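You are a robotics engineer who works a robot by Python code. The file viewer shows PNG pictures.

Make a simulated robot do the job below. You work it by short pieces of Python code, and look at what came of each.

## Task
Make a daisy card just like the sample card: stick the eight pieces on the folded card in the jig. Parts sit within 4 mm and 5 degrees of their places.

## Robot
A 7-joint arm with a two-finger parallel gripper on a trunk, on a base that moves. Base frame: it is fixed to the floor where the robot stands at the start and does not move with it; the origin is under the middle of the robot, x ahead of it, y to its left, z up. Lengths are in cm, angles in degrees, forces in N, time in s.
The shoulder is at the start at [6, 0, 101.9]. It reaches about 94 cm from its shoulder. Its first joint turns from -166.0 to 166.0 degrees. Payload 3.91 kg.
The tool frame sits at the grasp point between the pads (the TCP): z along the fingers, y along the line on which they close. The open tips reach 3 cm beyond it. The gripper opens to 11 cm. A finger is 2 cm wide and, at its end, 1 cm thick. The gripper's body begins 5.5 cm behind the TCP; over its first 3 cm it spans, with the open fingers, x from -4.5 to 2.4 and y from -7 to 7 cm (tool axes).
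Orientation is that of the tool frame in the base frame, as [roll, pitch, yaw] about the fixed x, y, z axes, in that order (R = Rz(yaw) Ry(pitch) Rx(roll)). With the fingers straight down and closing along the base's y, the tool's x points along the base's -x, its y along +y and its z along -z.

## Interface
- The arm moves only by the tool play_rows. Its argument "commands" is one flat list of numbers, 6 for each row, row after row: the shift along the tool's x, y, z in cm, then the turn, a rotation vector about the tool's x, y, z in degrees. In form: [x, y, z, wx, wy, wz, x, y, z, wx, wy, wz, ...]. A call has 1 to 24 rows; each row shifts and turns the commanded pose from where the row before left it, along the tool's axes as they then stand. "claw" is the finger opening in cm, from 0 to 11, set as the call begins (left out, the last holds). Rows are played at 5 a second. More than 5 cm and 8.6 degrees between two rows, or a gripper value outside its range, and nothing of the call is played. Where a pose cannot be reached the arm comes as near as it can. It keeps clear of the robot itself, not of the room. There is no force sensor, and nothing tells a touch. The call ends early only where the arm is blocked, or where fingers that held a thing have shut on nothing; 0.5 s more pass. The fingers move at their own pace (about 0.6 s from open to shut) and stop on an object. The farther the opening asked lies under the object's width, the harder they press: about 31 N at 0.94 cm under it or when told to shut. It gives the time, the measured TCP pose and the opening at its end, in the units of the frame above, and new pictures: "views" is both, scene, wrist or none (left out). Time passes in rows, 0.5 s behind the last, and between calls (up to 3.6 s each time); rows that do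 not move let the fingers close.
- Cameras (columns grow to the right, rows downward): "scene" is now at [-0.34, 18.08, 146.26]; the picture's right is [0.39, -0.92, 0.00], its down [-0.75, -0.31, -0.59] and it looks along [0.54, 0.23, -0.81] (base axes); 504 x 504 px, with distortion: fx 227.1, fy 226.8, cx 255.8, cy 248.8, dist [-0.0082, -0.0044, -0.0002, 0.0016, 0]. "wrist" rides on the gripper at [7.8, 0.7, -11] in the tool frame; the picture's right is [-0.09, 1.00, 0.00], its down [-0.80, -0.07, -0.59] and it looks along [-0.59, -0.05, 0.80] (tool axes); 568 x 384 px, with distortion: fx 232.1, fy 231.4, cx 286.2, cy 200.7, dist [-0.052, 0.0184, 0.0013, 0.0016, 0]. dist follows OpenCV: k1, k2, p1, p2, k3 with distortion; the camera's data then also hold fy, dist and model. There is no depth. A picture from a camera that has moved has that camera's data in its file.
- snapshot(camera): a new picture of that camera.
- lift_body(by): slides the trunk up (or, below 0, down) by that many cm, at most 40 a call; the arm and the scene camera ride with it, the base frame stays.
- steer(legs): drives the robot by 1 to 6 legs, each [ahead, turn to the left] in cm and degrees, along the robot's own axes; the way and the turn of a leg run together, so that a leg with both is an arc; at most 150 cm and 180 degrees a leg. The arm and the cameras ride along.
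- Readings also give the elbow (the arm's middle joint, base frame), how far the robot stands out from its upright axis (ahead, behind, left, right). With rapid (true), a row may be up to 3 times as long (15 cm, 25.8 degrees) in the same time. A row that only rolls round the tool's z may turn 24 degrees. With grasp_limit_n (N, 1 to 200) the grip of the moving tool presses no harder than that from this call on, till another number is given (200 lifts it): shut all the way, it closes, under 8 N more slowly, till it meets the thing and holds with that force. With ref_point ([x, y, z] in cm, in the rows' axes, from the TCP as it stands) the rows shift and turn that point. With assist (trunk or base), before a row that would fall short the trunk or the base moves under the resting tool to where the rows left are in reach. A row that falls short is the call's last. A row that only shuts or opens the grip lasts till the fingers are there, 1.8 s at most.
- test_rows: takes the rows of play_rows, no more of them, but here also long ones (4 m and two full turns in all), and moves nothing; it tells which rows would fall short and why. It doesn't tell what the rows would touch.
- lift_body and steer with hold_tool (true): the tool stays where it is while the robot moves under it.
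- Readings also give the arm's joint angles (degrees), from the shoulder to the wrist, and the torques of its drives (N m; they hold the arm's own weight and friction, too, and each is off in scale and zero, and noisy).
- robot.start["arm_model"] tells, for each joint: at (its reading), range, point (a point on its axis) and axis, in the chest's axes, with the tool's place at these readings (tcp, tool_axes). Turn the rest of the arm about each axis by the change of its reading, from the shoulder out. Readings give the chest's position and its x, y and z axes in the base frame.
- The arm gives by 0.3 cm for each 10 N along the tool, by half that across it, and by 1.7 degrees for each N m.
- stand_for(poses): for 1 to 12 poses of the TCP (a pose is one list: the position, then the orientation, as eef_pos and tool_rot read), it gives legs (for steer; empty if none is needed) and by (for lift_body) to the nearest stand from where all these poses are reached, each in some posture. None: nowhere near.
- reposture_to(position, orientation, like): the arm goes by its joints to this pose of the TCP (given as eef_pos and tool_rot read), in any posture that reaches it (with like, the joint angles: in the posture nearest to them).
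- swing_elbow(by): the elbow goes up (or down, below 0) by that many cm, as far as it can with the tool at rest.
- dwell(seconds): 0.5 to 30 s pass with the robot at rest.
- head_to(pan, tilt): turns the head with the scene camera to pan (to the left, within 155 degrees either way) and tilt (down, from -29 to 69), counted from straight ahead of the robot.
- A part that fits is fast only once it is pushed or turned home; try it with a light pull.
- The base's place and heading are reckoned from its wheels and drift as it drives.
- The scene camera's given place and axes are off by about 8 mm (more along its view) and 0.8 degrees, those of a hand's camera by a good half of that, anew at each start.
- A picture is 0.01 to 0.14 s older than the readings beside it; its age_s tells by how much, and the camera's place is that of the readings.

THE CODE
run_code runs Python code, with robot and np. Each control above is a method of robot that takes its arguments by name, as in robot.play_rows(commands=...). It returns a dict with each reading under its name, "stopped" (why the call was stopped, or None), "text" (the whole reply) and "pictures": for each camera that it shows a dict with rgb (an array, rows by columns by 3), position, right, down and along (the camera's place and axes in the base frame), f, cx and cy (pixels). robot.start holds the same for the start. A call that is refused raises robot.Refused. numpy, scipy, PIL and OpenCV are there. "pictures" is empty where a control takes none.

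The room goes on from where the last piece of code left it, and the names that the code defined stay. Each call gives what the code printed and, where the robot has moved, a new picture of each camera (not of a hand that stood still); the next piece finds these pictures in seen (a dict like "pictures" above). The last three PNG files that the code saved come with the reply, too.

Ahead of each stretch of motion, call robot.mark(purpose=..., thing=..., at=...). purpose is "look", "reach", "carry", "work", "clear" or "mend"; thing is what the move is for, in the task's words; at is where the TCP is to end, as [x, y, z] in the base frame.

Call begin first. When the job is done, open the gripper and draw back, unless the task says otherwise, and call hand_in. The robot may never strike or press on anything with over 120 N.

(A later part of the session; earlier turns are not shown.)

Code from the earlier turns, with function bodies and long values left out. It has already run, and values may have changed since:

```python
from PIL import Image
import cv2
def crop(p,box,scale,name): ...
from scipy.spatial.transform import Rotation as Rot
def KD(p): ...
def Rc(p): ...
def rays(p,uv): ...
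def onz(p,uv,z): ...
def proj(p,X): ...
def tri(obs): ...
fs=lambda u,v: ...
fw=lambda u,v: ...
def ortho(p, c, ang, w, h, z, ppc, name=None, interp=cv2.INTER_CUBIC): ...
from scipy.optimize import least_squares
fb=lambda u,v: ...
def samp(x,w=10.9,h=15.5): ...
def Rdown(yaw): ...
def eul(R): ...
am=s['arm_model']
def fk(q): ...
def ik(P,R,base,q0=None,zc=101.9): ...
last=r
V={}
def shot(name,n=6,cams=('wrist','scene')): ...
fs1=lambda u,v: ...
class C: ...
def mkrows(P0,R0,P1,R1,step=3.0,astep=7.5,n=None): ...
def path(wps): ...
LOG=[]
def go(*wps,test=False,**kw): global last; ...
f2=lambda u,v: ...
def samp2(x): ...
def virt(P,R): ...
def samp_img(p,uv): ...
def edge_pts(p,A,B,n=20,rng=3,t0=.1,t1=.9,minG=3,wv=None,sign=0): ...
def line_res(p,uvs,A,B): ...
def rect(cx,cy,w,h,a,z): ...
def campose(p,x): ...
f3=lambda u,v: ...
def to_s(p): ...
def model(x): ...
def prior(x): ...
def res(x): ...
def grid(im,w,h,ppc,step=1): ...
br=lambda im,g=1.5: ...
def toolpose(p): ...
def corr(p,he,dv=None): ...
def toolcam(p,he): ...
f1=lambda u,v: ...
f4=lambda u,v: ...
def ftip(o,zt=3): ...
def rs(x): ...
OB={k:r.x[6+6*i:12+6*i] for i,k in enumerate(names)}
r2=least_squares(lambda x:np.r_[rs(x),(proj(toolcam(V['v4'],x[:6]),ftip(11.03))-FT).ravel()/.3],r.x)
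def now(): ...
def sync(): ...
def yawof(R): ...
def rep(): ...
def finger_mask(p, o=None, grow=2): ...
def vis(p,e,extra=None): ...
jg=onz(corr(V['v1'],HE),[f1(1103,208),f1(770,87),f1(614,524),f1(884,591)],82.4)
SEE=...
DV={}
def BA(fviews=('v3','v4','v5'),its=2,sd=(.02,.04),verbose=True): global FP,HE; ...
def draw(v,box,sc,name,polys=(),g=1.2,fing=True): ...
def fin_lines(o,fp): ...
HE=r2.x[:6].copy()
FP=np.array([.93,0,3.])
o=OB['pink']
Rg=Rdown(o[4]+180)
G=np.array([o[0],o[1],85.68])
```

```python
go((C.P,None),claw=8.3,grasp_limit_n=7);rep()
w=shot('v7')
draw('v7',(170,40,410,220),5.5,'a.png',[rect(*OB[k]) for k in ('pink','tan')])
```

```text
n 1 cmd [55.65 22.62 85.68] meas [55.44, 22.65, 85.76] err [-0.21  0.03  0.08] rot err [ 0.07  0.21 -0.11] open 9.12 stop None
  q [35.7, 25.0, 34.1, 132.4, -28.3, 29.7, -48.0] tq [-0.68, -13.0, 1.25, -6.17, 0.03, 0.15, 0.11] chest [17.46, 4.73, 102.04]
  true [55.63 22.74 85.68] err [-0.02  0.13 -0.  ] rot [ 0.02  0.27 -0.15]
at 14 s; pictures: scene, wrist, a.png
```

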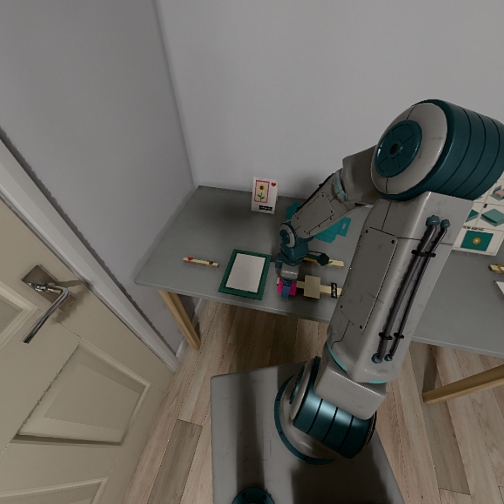

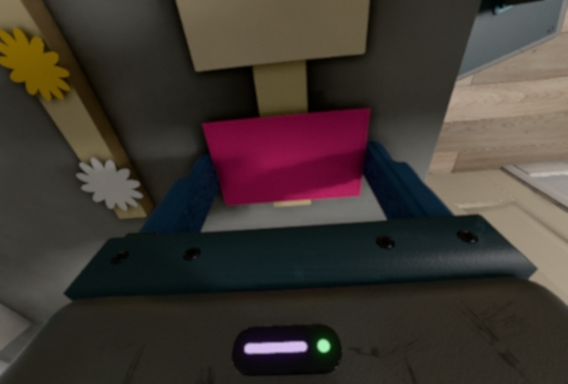

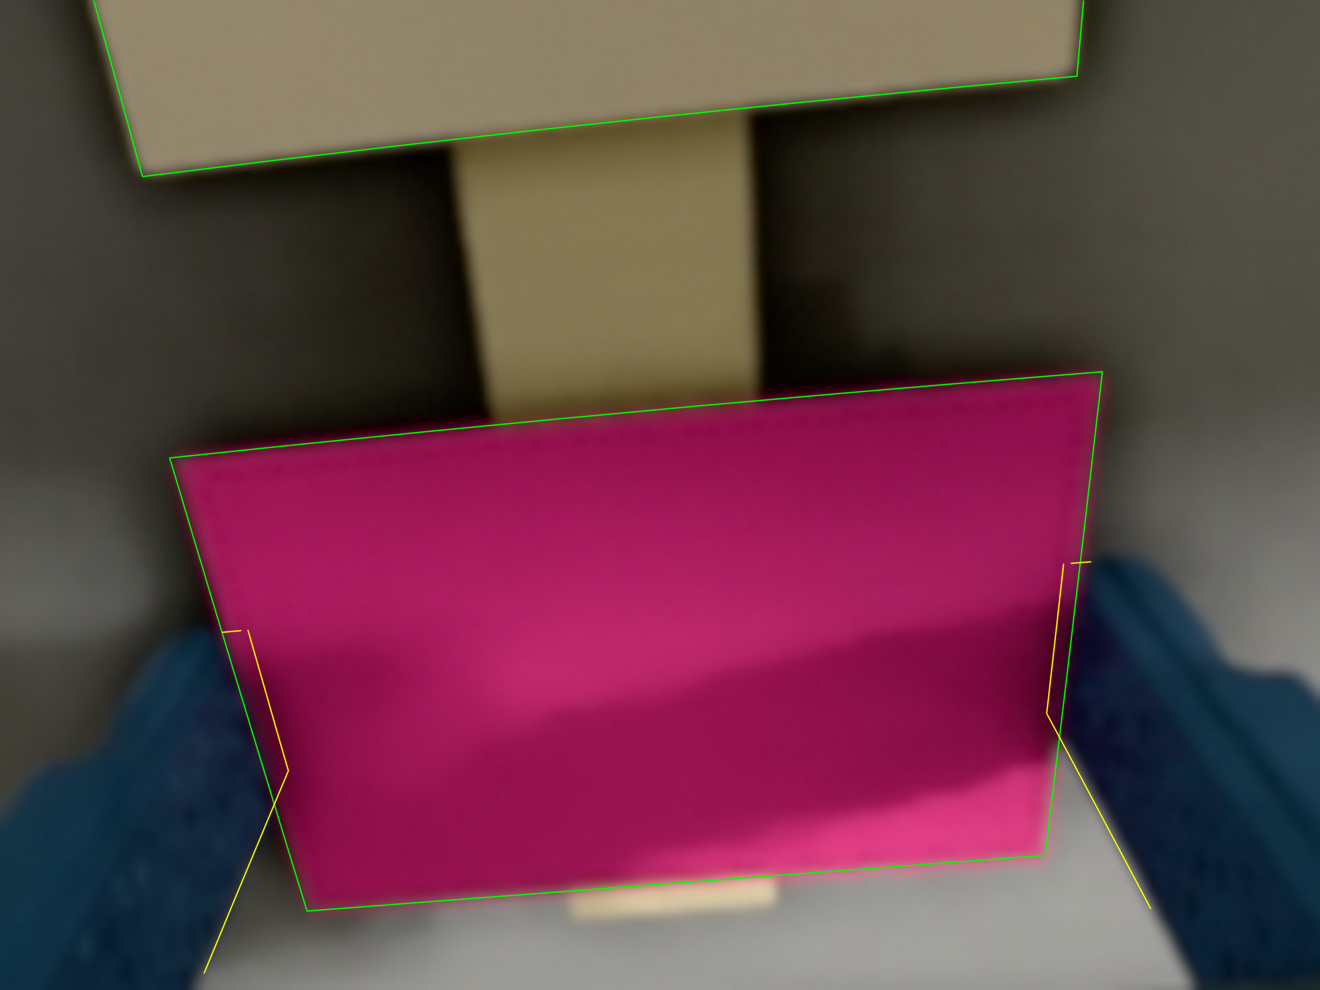

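```python
def c2w(xy,z):
    o=OB['card'];a=np.radians(o[4]);return np.array([o[0]+xy[0]*np.cos(a)-xy[1]*np.sin(a),o[1]+xy[0]*np.sin(a)+xy[1]*np.cos(a),z])
def w2c(P):
    o=OB['card'];a=np.radians(o[4]);d=np.array(P)[...,:2]-o[:2];return np.stack([d@[np.cos(a),np.sin(a)],d@[-np.sin(a),np.cos(a)]],-1)
fl=lambda P:[round(float(v),2) for v in P]
TG={'pink':(-1.21,1.83),'tan':(-1.21,1.83),'ban':(1.22,-5.3)}
T=c2w(TG['pink'],88.6)
robot.mark(purpose='carry',thing='pink mat piece',at=fl(c2w(TG['pink'],85.7)))
P0=C.P.copy()
go((P0+[0,0,1],None),(P0+[0,.5,3],None),(T,Rdown(OB['card'][4]+180)));rep()
w=shot('v8')
draw('v8',(130,0,450,230),4.2,'a.png',[rect(*OB[k]) for k in ('card',)])
```

```text
n 8 cmd [56.36 38.66 88.6 ] meas [56.26, 38.76, 88.91] err [-0.1   0.1   0.31] rot err [-0.05  0.3  -0.18] open 9.12 stop None
  q [15.8, 31.9, 35.4, 113.2, -26.3, 43.3, -33.7] tq [-0.44, -16.42, 2.12, -7.31, 0.01, 0.12, 0.1] chest [17.47, 4.73, 102.04]
  true [56.43 38.78 88.89] err [0.07 0.11 0.29] rot [-0.12  0.37 -0.27]
at 16 s; pictures: scene, wrist, a.png
```

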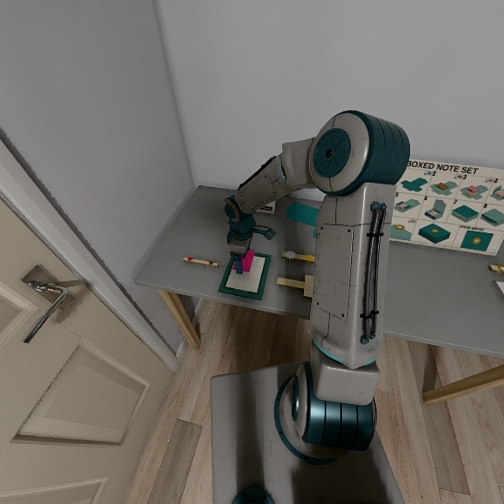

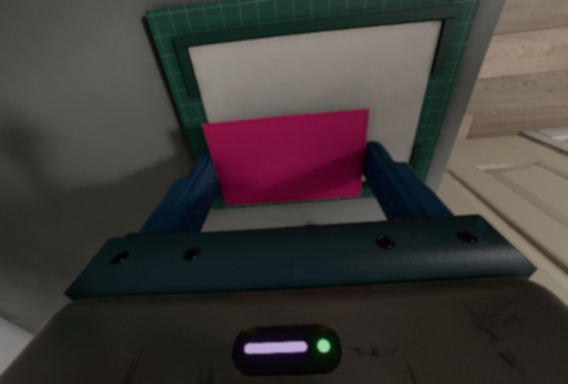

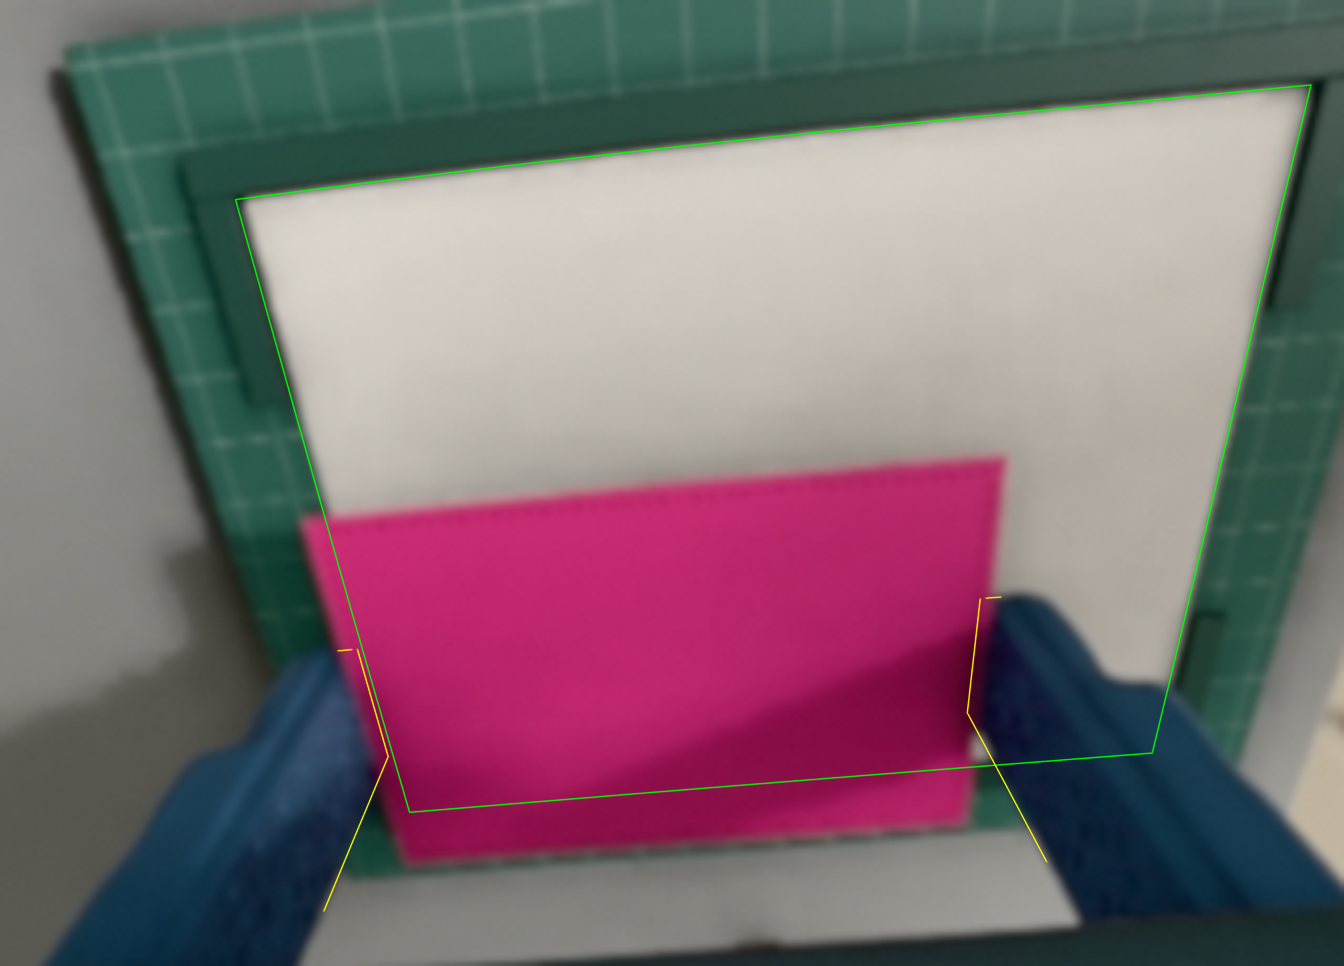

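```python
def addmask(v,X,cam=None,grow=3):
    p=V[v];vis(p,[]);m=np.zeros_like(p['mask']);c=corr(p,HE) if cam is None else cam
    cv2.fillConvexPoly(m,cv2.convexHull(np.round(proj(c,X)).astype(np.int32)),1);p['mask']=p['mask']|cv2.dilate(m,np.ones((2*grow+1,)*2,np.uint8))
def fitrect(v,o0,free=(0,1,4),edges=(0,1,2,3),rngs=(5,2.5,1.5),**kw):
    samp_img(V[v],np.zeros((1,2)));c=corr(V[v],HE,DV.get(v));o=np.array(o0,float);free=list(free);q=dict(V[v]);q.pop('mask',None)
    for rg in rngs:
        m=rect(*o);E={i:vis(q,edge_pts(c,m[i],m[(i+1)%4],n=24,rng=rg,t0=.06,t1=.94,**kw)) for i in edges}
        def f(x):
            oo=o.copy();oo[free]=x;m=rect(*oo);return np.concatenate([line_res(c,e,m[i],m[(i+1)%4]) for i,e in E.items()])
        r=least_squares(f,o[free],loss='soft_l1',f_scale=.3);o[free]=r.x
    return o,np.std(r.fun)
P,R=toolpose(V['v8'])
h,e=fitrect('v8',[P[0],P[1],*OB['pink'][2:5],P[2]-2.7],free=(0,1,4,5));print(h,e,R.T@(h[[0,1,5]]-P),h[4]+180-yawof(R))
addmask('v8',rect(*h));SEE['v8']={'card':[0,1,2]};BA()
```

```text
[ 56.46  38.74   5.89   9.4  -80.77  86.15] 0.274318274295689 [ 0.04 -0.04  2.74] 0.11250420320418186
HE [-1.01 -0.4   0.76 -0.3  -0.12 -0.23] [0.03 0.03 0.05 0.07 0.07 0.06] FP [0.94 0.   3.  ] rms 0.2050721988286286
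card [ 54.72  37.17  10.74  14.97 -80.55  82.72] [0.03 0.04 0.04 0.03 0.1  0.06]
pink [ 55.66  22.64   5.89   9.39 -80.65  82.97] [0.02 0.03 0.02 0.02 0.09 0.06]
tan [ 56.98  14.7    5.09   8.42 -80.44  82.9 ] [0.02 0.03 0.03 0.03 0.11 0.07]
v1 [-0.   -0.   -0.   -0.01  0.01 -0.01]
v4 [ 0.05  0.04 -0.02  0.01 -0.02  0.01]
v5 [-0.01 -0.01  0.   -0.    0.01  0.01]
v6 [-0.05 -0.02  0.    0.    0.01  0.01]
v8 [ 0.02  0.01  0.01  0.   -0.01  0.  ]
at 16 s; pictures: none, as the robot has not moved
```

```python
T=c2w(TG['pink'],85.72)-[.03,-.04,0]-[.03,.12,0]
Rg=Rot.from_rotvec([0.05,-.25,.2],degrees=True).as_matrix()@Rdown(OB['card'][4]+180-.1)
go((T+[0,0,.5],Rg,dict(n=2)),(T,Rg,dict(n=2)));rep()
w=shot('v9');P,R=toolpose(w)
h,e=fitrect('v9',[P[0],P[1],*OB['pink'][2:5],P[2]-2.7],free=(0,1,4,5));print(h,e,R.T@(h[[0,1,5]]-P),w2c(h),h[4]-OB['card'][4])
addmask('v9',rect(*h));SEE['v9']={'card':[0,1,2]};BA()
draw('v9',(130,0,480,230),4,'a.png',[rect(*OB['card']),rect(*c2w(TG['pink'],0)[:2],5.89,9.39,OB['card'][4],h[5])])
```

```text
n 4 cmd [56.26 38.59 85.72] meas [56.19, 38.68, 85.85] err [-0.07  0.09  0.13] rot err [ 0.08  0.07 -0.35] open 9.12 stop None
  q [14.9, 34.8, 34.2, 114.6, -30.4, 39.3, -30.3] tq [-0.68, -15.09, 2.07, -6.06, 0.11, 0.23, 0.08] chest [17.45, 4.73, 102.0]
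  true [56.3  38.78 86.05] err [0.04 0.19 0.33] rot [ 0.16  0.06 -0.28]
[ 56.37  38.76   5.89   9.39 -80.38  83.25] 0.1932538642015313 [ 0.04 -0.06  2.8 ] [-1.29  1.89] 0.1730451824734871
HE [-1.   -0.39  0.76 -0.28 -0.16 -0.21] [0.03 0.03 0.05 0.07 0.07 0.06] FP [0.94 0.01 3.  ] rms 0.21290333873074152
card [ 54.74  37.2   10.74  15.   -80.5   82.71] [0.02 0.04 0.04 0.04 0.09 0.06]
pink [ 55.67  22.64   5.9    9.4  -80.67  82.97] [0.02 0.03 0.02 0.02 0.09 0.06]
tan [ 56.99  14.7    5.09   8.42 -80.46  82.9 ] [0.02 0.03 0.03 0.03 0.11 0.07]
v1 [-0.01  0.    0.    0.    0.01 -0.01]
v4 [ 0.06  0.04 -0.02  0.01 -0.02  0.01]
v5 [-0.   -0.01  0.    0.    0.    0.01]
v6 [-0.03 -0.01 -0.    0.    0.01  0.01]
v8 [ 0.04  0.03  0.01  0.01 -0.01  0.01]
v9 [-0.02 -0.07 -0.   -0.01  0.01 -0.02]
at 18 s; pictures: scene, wrist, a.png
```

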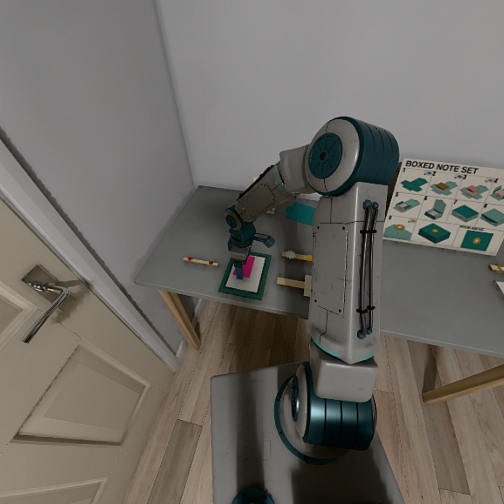

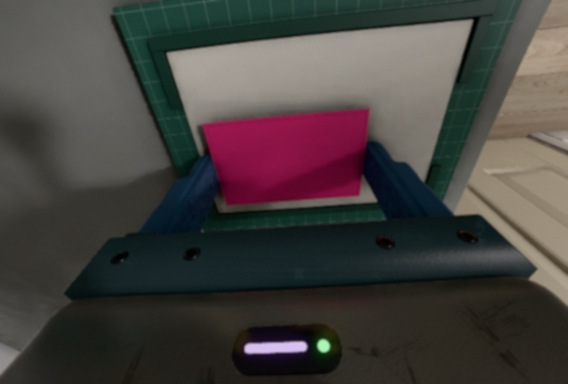

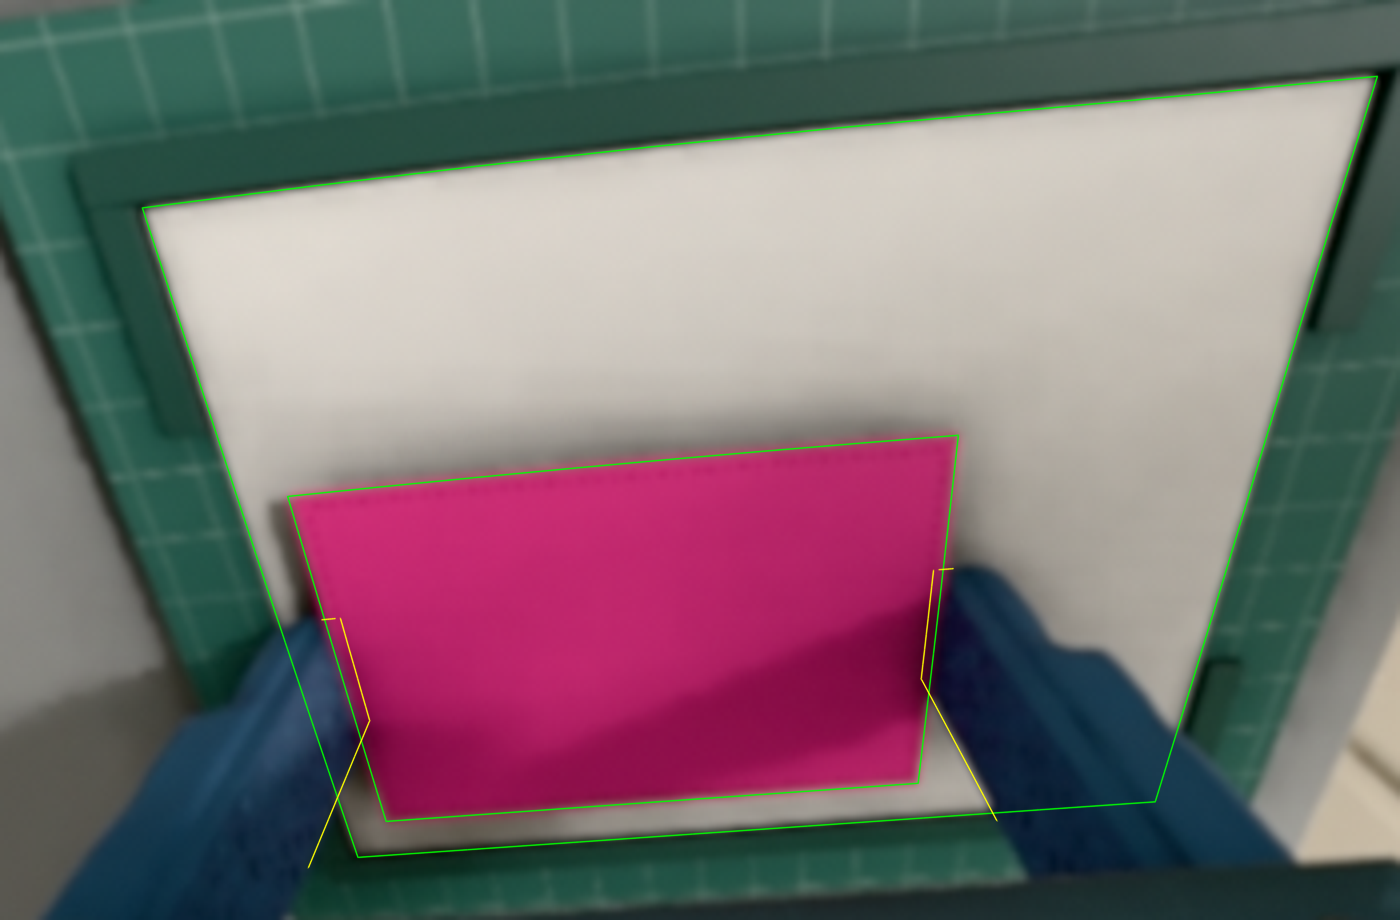

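```python
Rb=Rot.from_euler('z',30.27,degrees=True).as_matrix()
def rep():
    P,R=now();pf=Rb@fk(last['joint angles'])[0]+[17.46,4.73,102.02]
    print('  true',P,'err',P-C.P,'rot',Rot.from_matrix(R@C.R.T).as_rotvec(degrees=True),'fk-true',pf-P,'tilt',np.degrees(R[:2,2]))
rep()
go((C.P+[0,-.03,-.45],None,dict(n=2)));rep()
w=shot('v10');P,R=toolpose(w)
h,e=fitrect('v10',[P[0],P[1],*OB['pink'][2:5],P[2]-2.7],free=(0,1,4,5));print(h,e,R.T@(h[[0,1,5]]-P),w2c(h),h[4]-OB['card'][4])
addmask('v10',rect(*h));SEE['v10']={'card':[0,1,2]};BA()
draw('v10',(130,0,480,230),4,'a.png',[rect(*OB['card']),rect(*c2w(TG['pink'],0)[:2],5.89,9.39,OB['card'][4],h[5])])
```

```text
true [56.3  38.78 86.05] err [0.04 0.19 0.33] rot [ 0.16  0.06 -0.28] fk-true [ 0.   -0.06 -0.01] tilt [0.19 0.21]
n 2 cmd [56.26 38.56 85.27] meas [56.19, 38.69, 85.82] err [-0.07  0.13  0.55] rot err [ 0.07  0.17 -0.35] open 9.12 stop None
  q [14.9, 35.0, 34.2, 114.4, -30.3, 39.4, -30.4] tq [-1.42, -11.39, 1.07, -3.87, -0.05, -0.32, 0.12] chest [17.41, 4.69, 102.02]
  true [56.23 38.77 85.95] err [-0.03  0.21  0.68] rot [ 0.05  0.15 -0.38] fk-true [0.11 0.01 0.02] tilt [0.1 0.1]
[ 56.3   38.74   5.9    9.4  -80.55  83.15] 0.19059409492195287 [ 0.04 -0.05  2.8 ] [-1.26  1.79] -0.048072586450558674
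HE [-0.99 -0.41  0.75 -0.33 -0.16 -0.25] [0.03 0.03 0.05 0.07 0.07 0.06] FP [0.94 0.01 3.  ] rms 0.21427694021575217
card [ 54.71  37.24  10.75  15.02 -80.46  82.67] [0.02 0.04 0.04 0.03 0.08 0.06]
pink [ 55.66  22.65   5.9    9.41 -80.64  82.96] [0.02 0.03 0.02 0.02 0.09 0.06]
tan [ 56.99  14.71   5.08   8.43 -80.41  82.88] [0.02 0.03 0.03 0.03 0.11 0.08]
v1 [-0.01 -0.    0.01 -0.    0.02  0.  ]
v4 [ 0.05  0.04 -0.02  0.01 -0.02  0.01]
v5 [-0.01 -0.    0.    0.    0.    0.01]
v6 [-0.05 -0.01 -0.    0.    0.01  0.01]
v8 [ 0.03  0.08  0.    0.01 -0.01  0.01]
v9 [-0.04 -0.03 -0.02 -0.    0.01 -0.02]
v10 [ 0.02 -0.02  0.03 -0.01 -0.    0.  ]
at 18 s; pictures: scene, wrist, a.png
```

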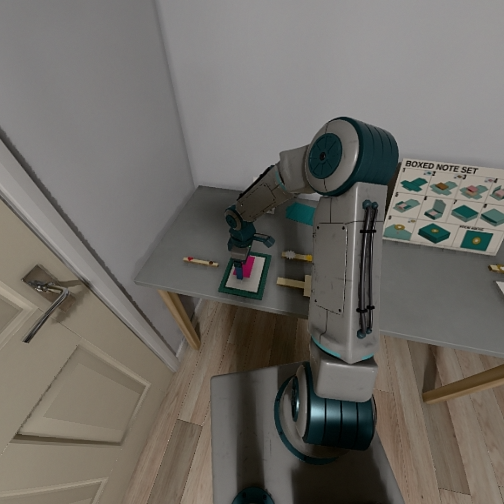

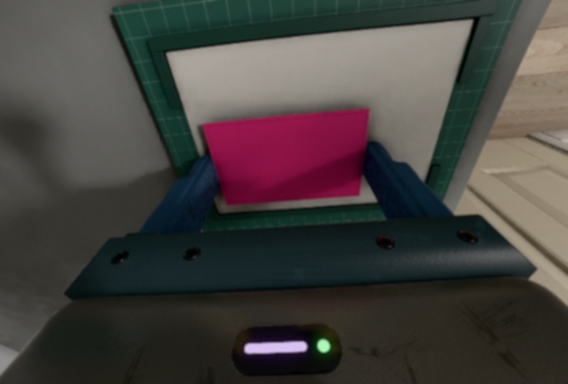

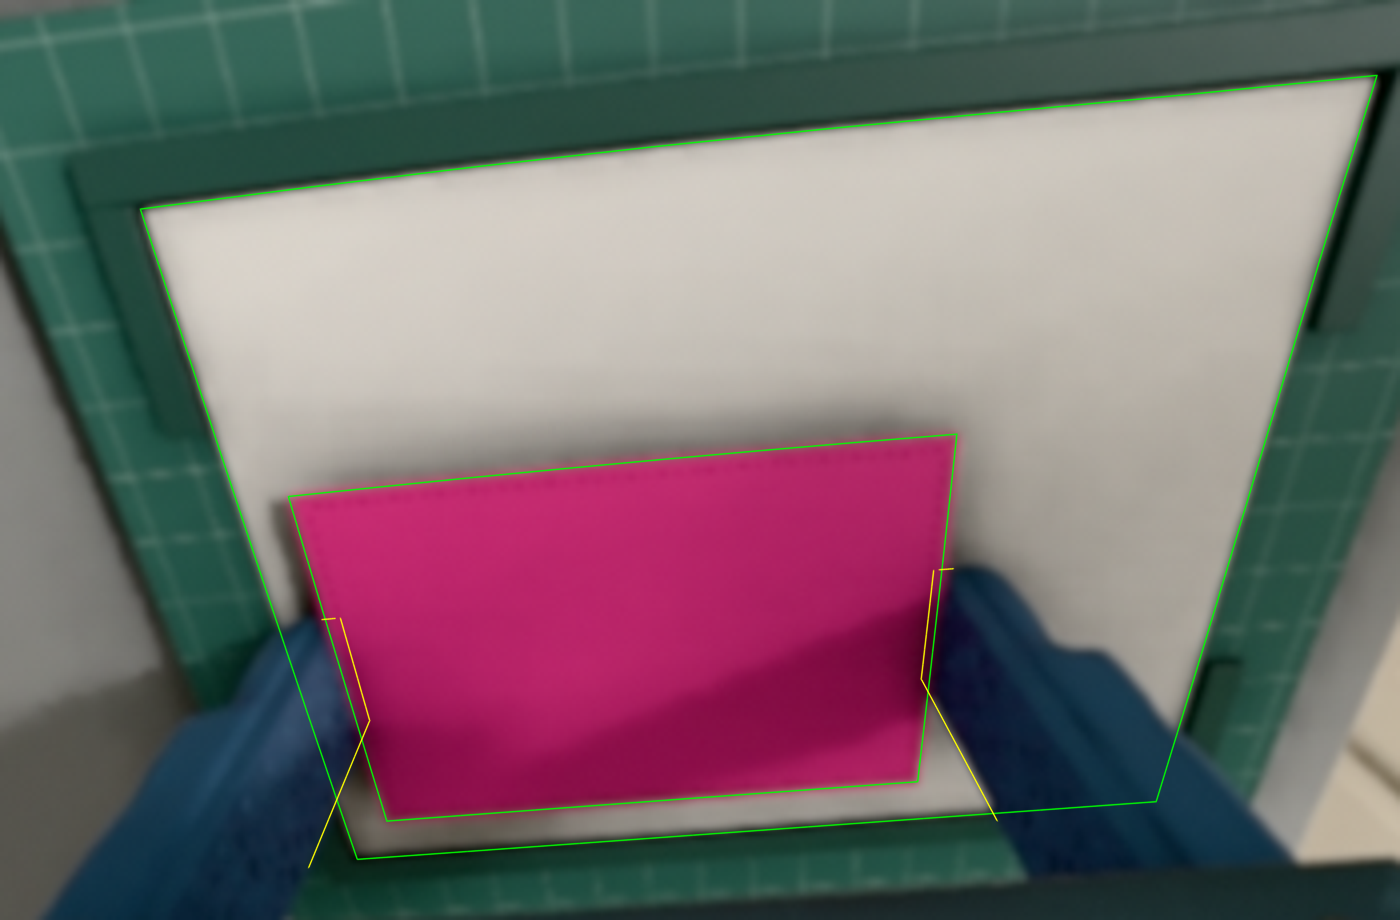

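```python
def jac(q,off=3):
    R=np.eye(3);t=np.zeros(3);A=[];Pp=[]
    for i in range(7):
        a=np.array(am['axis'][i]);a/=np.linalg.norm(a);p=np.array(am['point'][i])
        A.append(Rb@R@a);Pp.append(Rb@(R@p+t))
        Ri=Rot.from_rotvec(a*np.radians(q[i]-am['at'][i])).as_matrix();t=t+R@(p-Ri@p);R=R@Ri
    pt,Rt=fk(q);tip=Rb@(pt+off*Rt[:,2])
    return np.array([np.r_[np.cross(a,(tip-p)/100),a] for a,p in zip(A,Pp)])
sig=np.array([.25,.3,.15,.3,.05,.05,.04])
def wrench(q,dt):
    J=jac(q);A=np.vstack([-J/sig[:,None],np.diag([1/5,1/5,0,1/1,1/1,1/.3])]);b=np.r_[np.array(dt)/sig,np.zeros(6)]
    return np.linalg.lstsq(A,b,rcond=None)[0],np.sqrt(np.diag(np.linalg.inv(A.T@A)))
tq=lambda i:np.array(LOG[i][2]['joint torques'])
print(wrench(last['joint angles'],tq(-1)-tq(-2)));print(wrench(last['joint angles'],tq(-1)-tq(-3)));print(wrench(last['joint angles'],tq(-2)-tq(-3)))
a=[np.array(Image.fromarray(br(V[v]['f32'],1.3)).crop(b).resize((480,720),Image.BICUBIC)) for b in ((175,110,255,230),(335,95,415,215)) for v in ('v7','v8','v10') ]
Image.fromarray(np.vstack([np.hstack(a[:3]),np.hstack(a[3:])])).save('a.png')
ortho(corr(V['v10'],HE),OB['card'],OB['card'][4]+90,18,22,82.7,50,'b.png');
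ortho(corr(V['v4'],HE),[62,22],OB['card'][4]+90,26,24,82.7,45,'c.png');
```

```text
(array([ 1.24, -0.29, 11.16, -0.33,  0.79,  0.05]), array([0.81, 0.87, 0.67, 0.22, 0.22, 0.04]))
(array([ 2.69,  0.21, 14.01, -0.41,  0.92,  0.03]), array([0.81, 0.87, 0.67, 0.22, 0.22, 0.04]))
(array([ 1.45,  0.5 ,  2.86, -0.09,  0.12, -0.02]), array([0.81, 0.87, 0.67, 0.22, 0.22, 0.04]))
at 18 s; pictures: a.png, b.png, c.png
```

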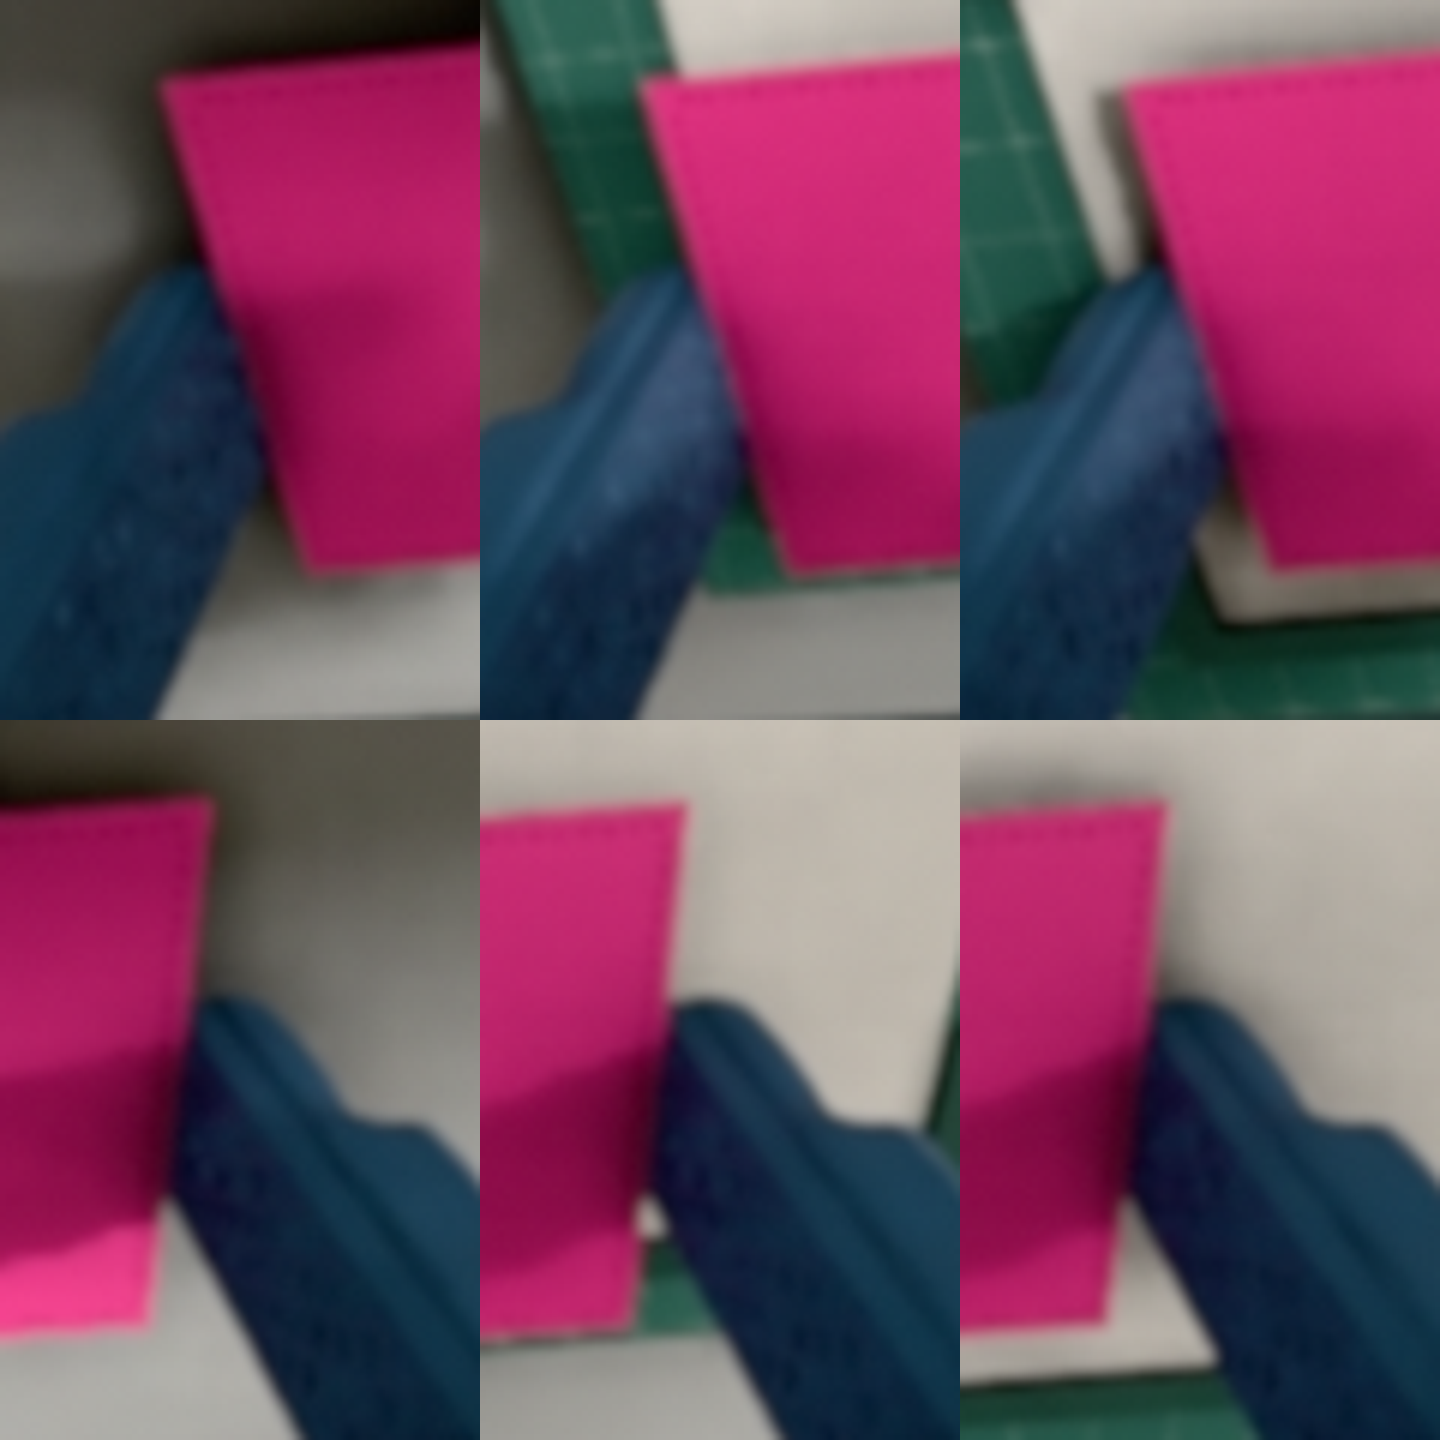

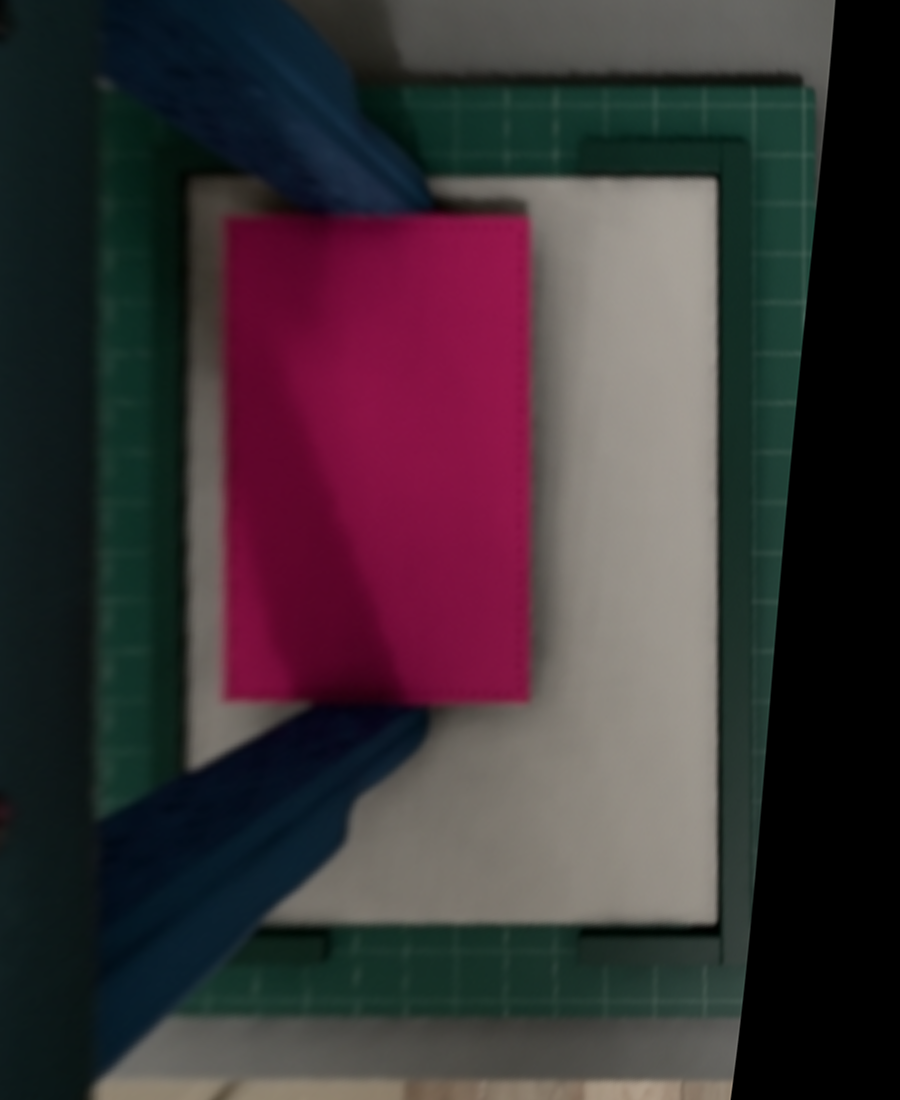

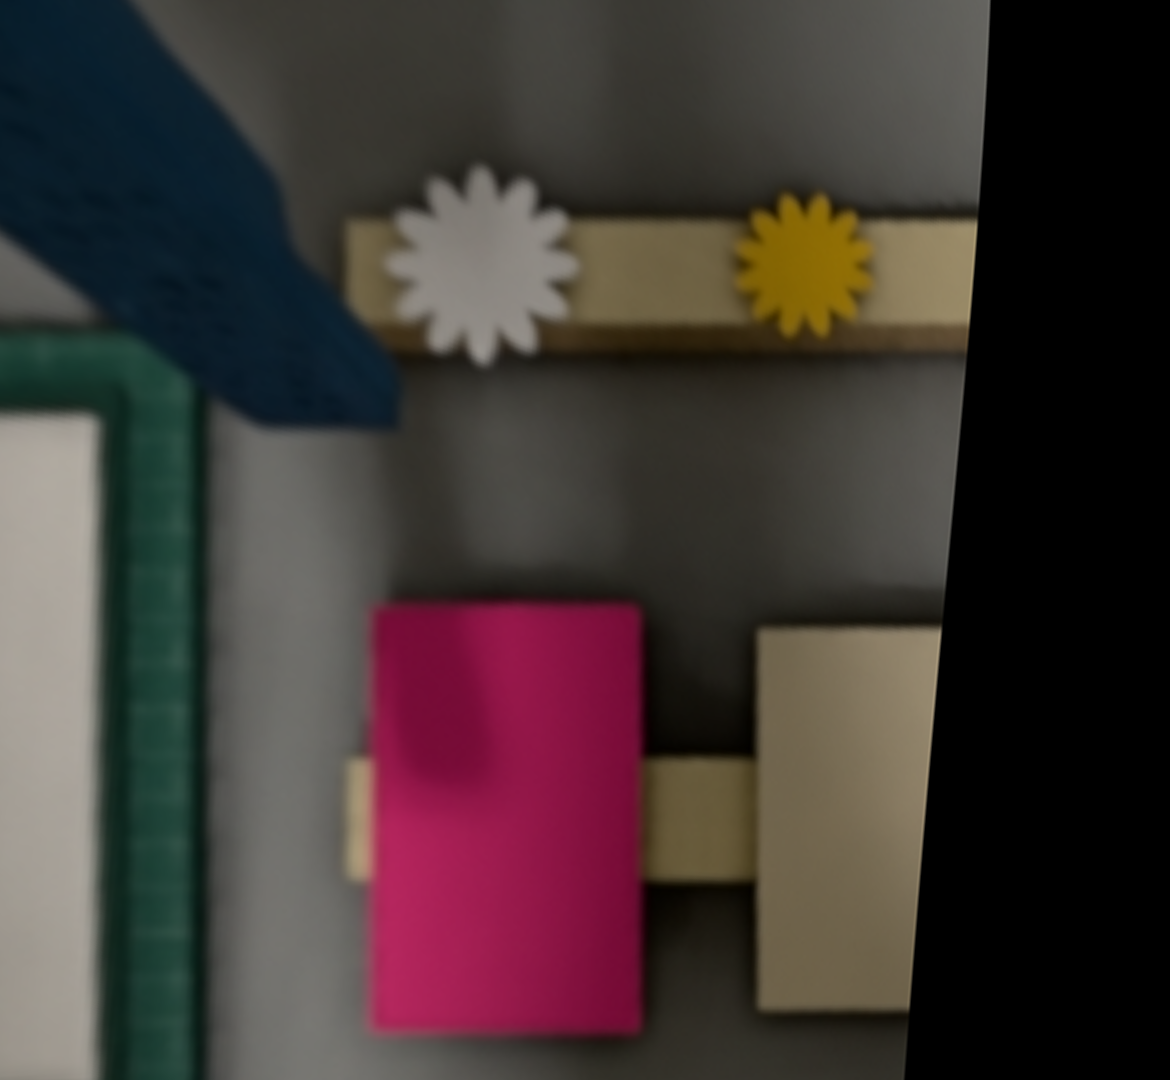

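```python
robot.mark(purpose='clear',thing='pink mat piece',at=fl(C.P+[0,0,2.4]))
go((C.P+[0,0,.42],None));rep()
go((C.P,None),claw=9.9);rep()
w=shot('v11')
go((C.P+[0,0,2],None));rep()
w=shot('v12')
for v in ('v11','v12'):
    h,e=fitrect(v,[*c2w(TG['pink'],0)[:2],*OB['pink'][2:5],83.0],free=(0,1,4,5));print(h,e,w2c(h),h[4]-OB['card'][4])
    addmask(v,rect(*h));SEE[v]={'card':[0,1,2]}
draw('v11',(130,0,480,230),4,'a.png',[rect(*OB['card']),rect(*c2w(TG['pink'],0)[:2],5.89,9.39,OB['card'][4],h[5])])
draw('v12',(130,0,480,230),4,'b.png',[],fing=False)
```

```text
n 1 cmd [56.26 38.56 85.69] meas [56.06, 38.67, 85.91] err [-0.2   0.11  0.22] rot err [ 0.07  0.17 -0.35] open 9.12 stop None
  q [14.9, 34.8, 34.3, 114.7, -30.3, 39.3, -30.3] tq [-0.89, -14.91, 1.97, -5.93, 0.09, 0.28, 0.08] chest [17.45, 4.73, 101.99]
  true [56.08 38.72 85.96] err [-0.18  0.16  0.27] rot [ 0.19  0.2  -0.41] fk-true [0.08 0.03 0.06] tilt [0.05 0.24]
n 1 cmd [56.26 38.56 85.69] meas [56.06, 38.68, 85.91] err [-0.2   0.12  0.22] rot err [0.15 0.28 0.16] open 9.93 stop None
  q [15.0, 34.9, 34.4, 114.6, -30.3, 39.5, -30.8] tq [-0.84, -15.08, 1.99, -6.4, 0.04, 0.11, 0.1] chest [17.45, 4.73, 102.0]
  true [56.23 38.71 85.96] err [-0.03  0.15  0.27] rot [0.08 0.25 0.1 ] fk-true [-0.05  0.02  0.05] tilt [-0.    0.13]
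n 1 cmd [56.26 38.56 87.69] meas [56.1, 38.81, 87.82] err [-0.16  0.25  0.13] rot err [0.16 0.18 0.15] open 9.9 stop None
  q [16.1, 32.8, 36.0, 114.1, -28.4, 41.7, -32.1] tq [-1.13, -15.78, 1.92, -7.88, -0.01, 0.14, 0.09] chest [17.49, 4.76, 101.99]
  true [56.22 38.83 87.76] err [-0.04  0.28  0.07] rot [ 0.2   0.33 -0.05] fk-true [-0.07  0.06  0.26] tilt [-0.08  0.25]
[ 56.26  38.72   5.9    9.41 -80.45  82.64] 0.34491275471186433 [-1.2   1.77] 0.006877050155068787
[ 56.29  38.74   5.9    9.41 -80.49  82.41] 0.14449339226499927 [-1.22  1.8 ] -0.029847103812784326
at 20 s; pictures: scene, wrist, a.png, b.png
```

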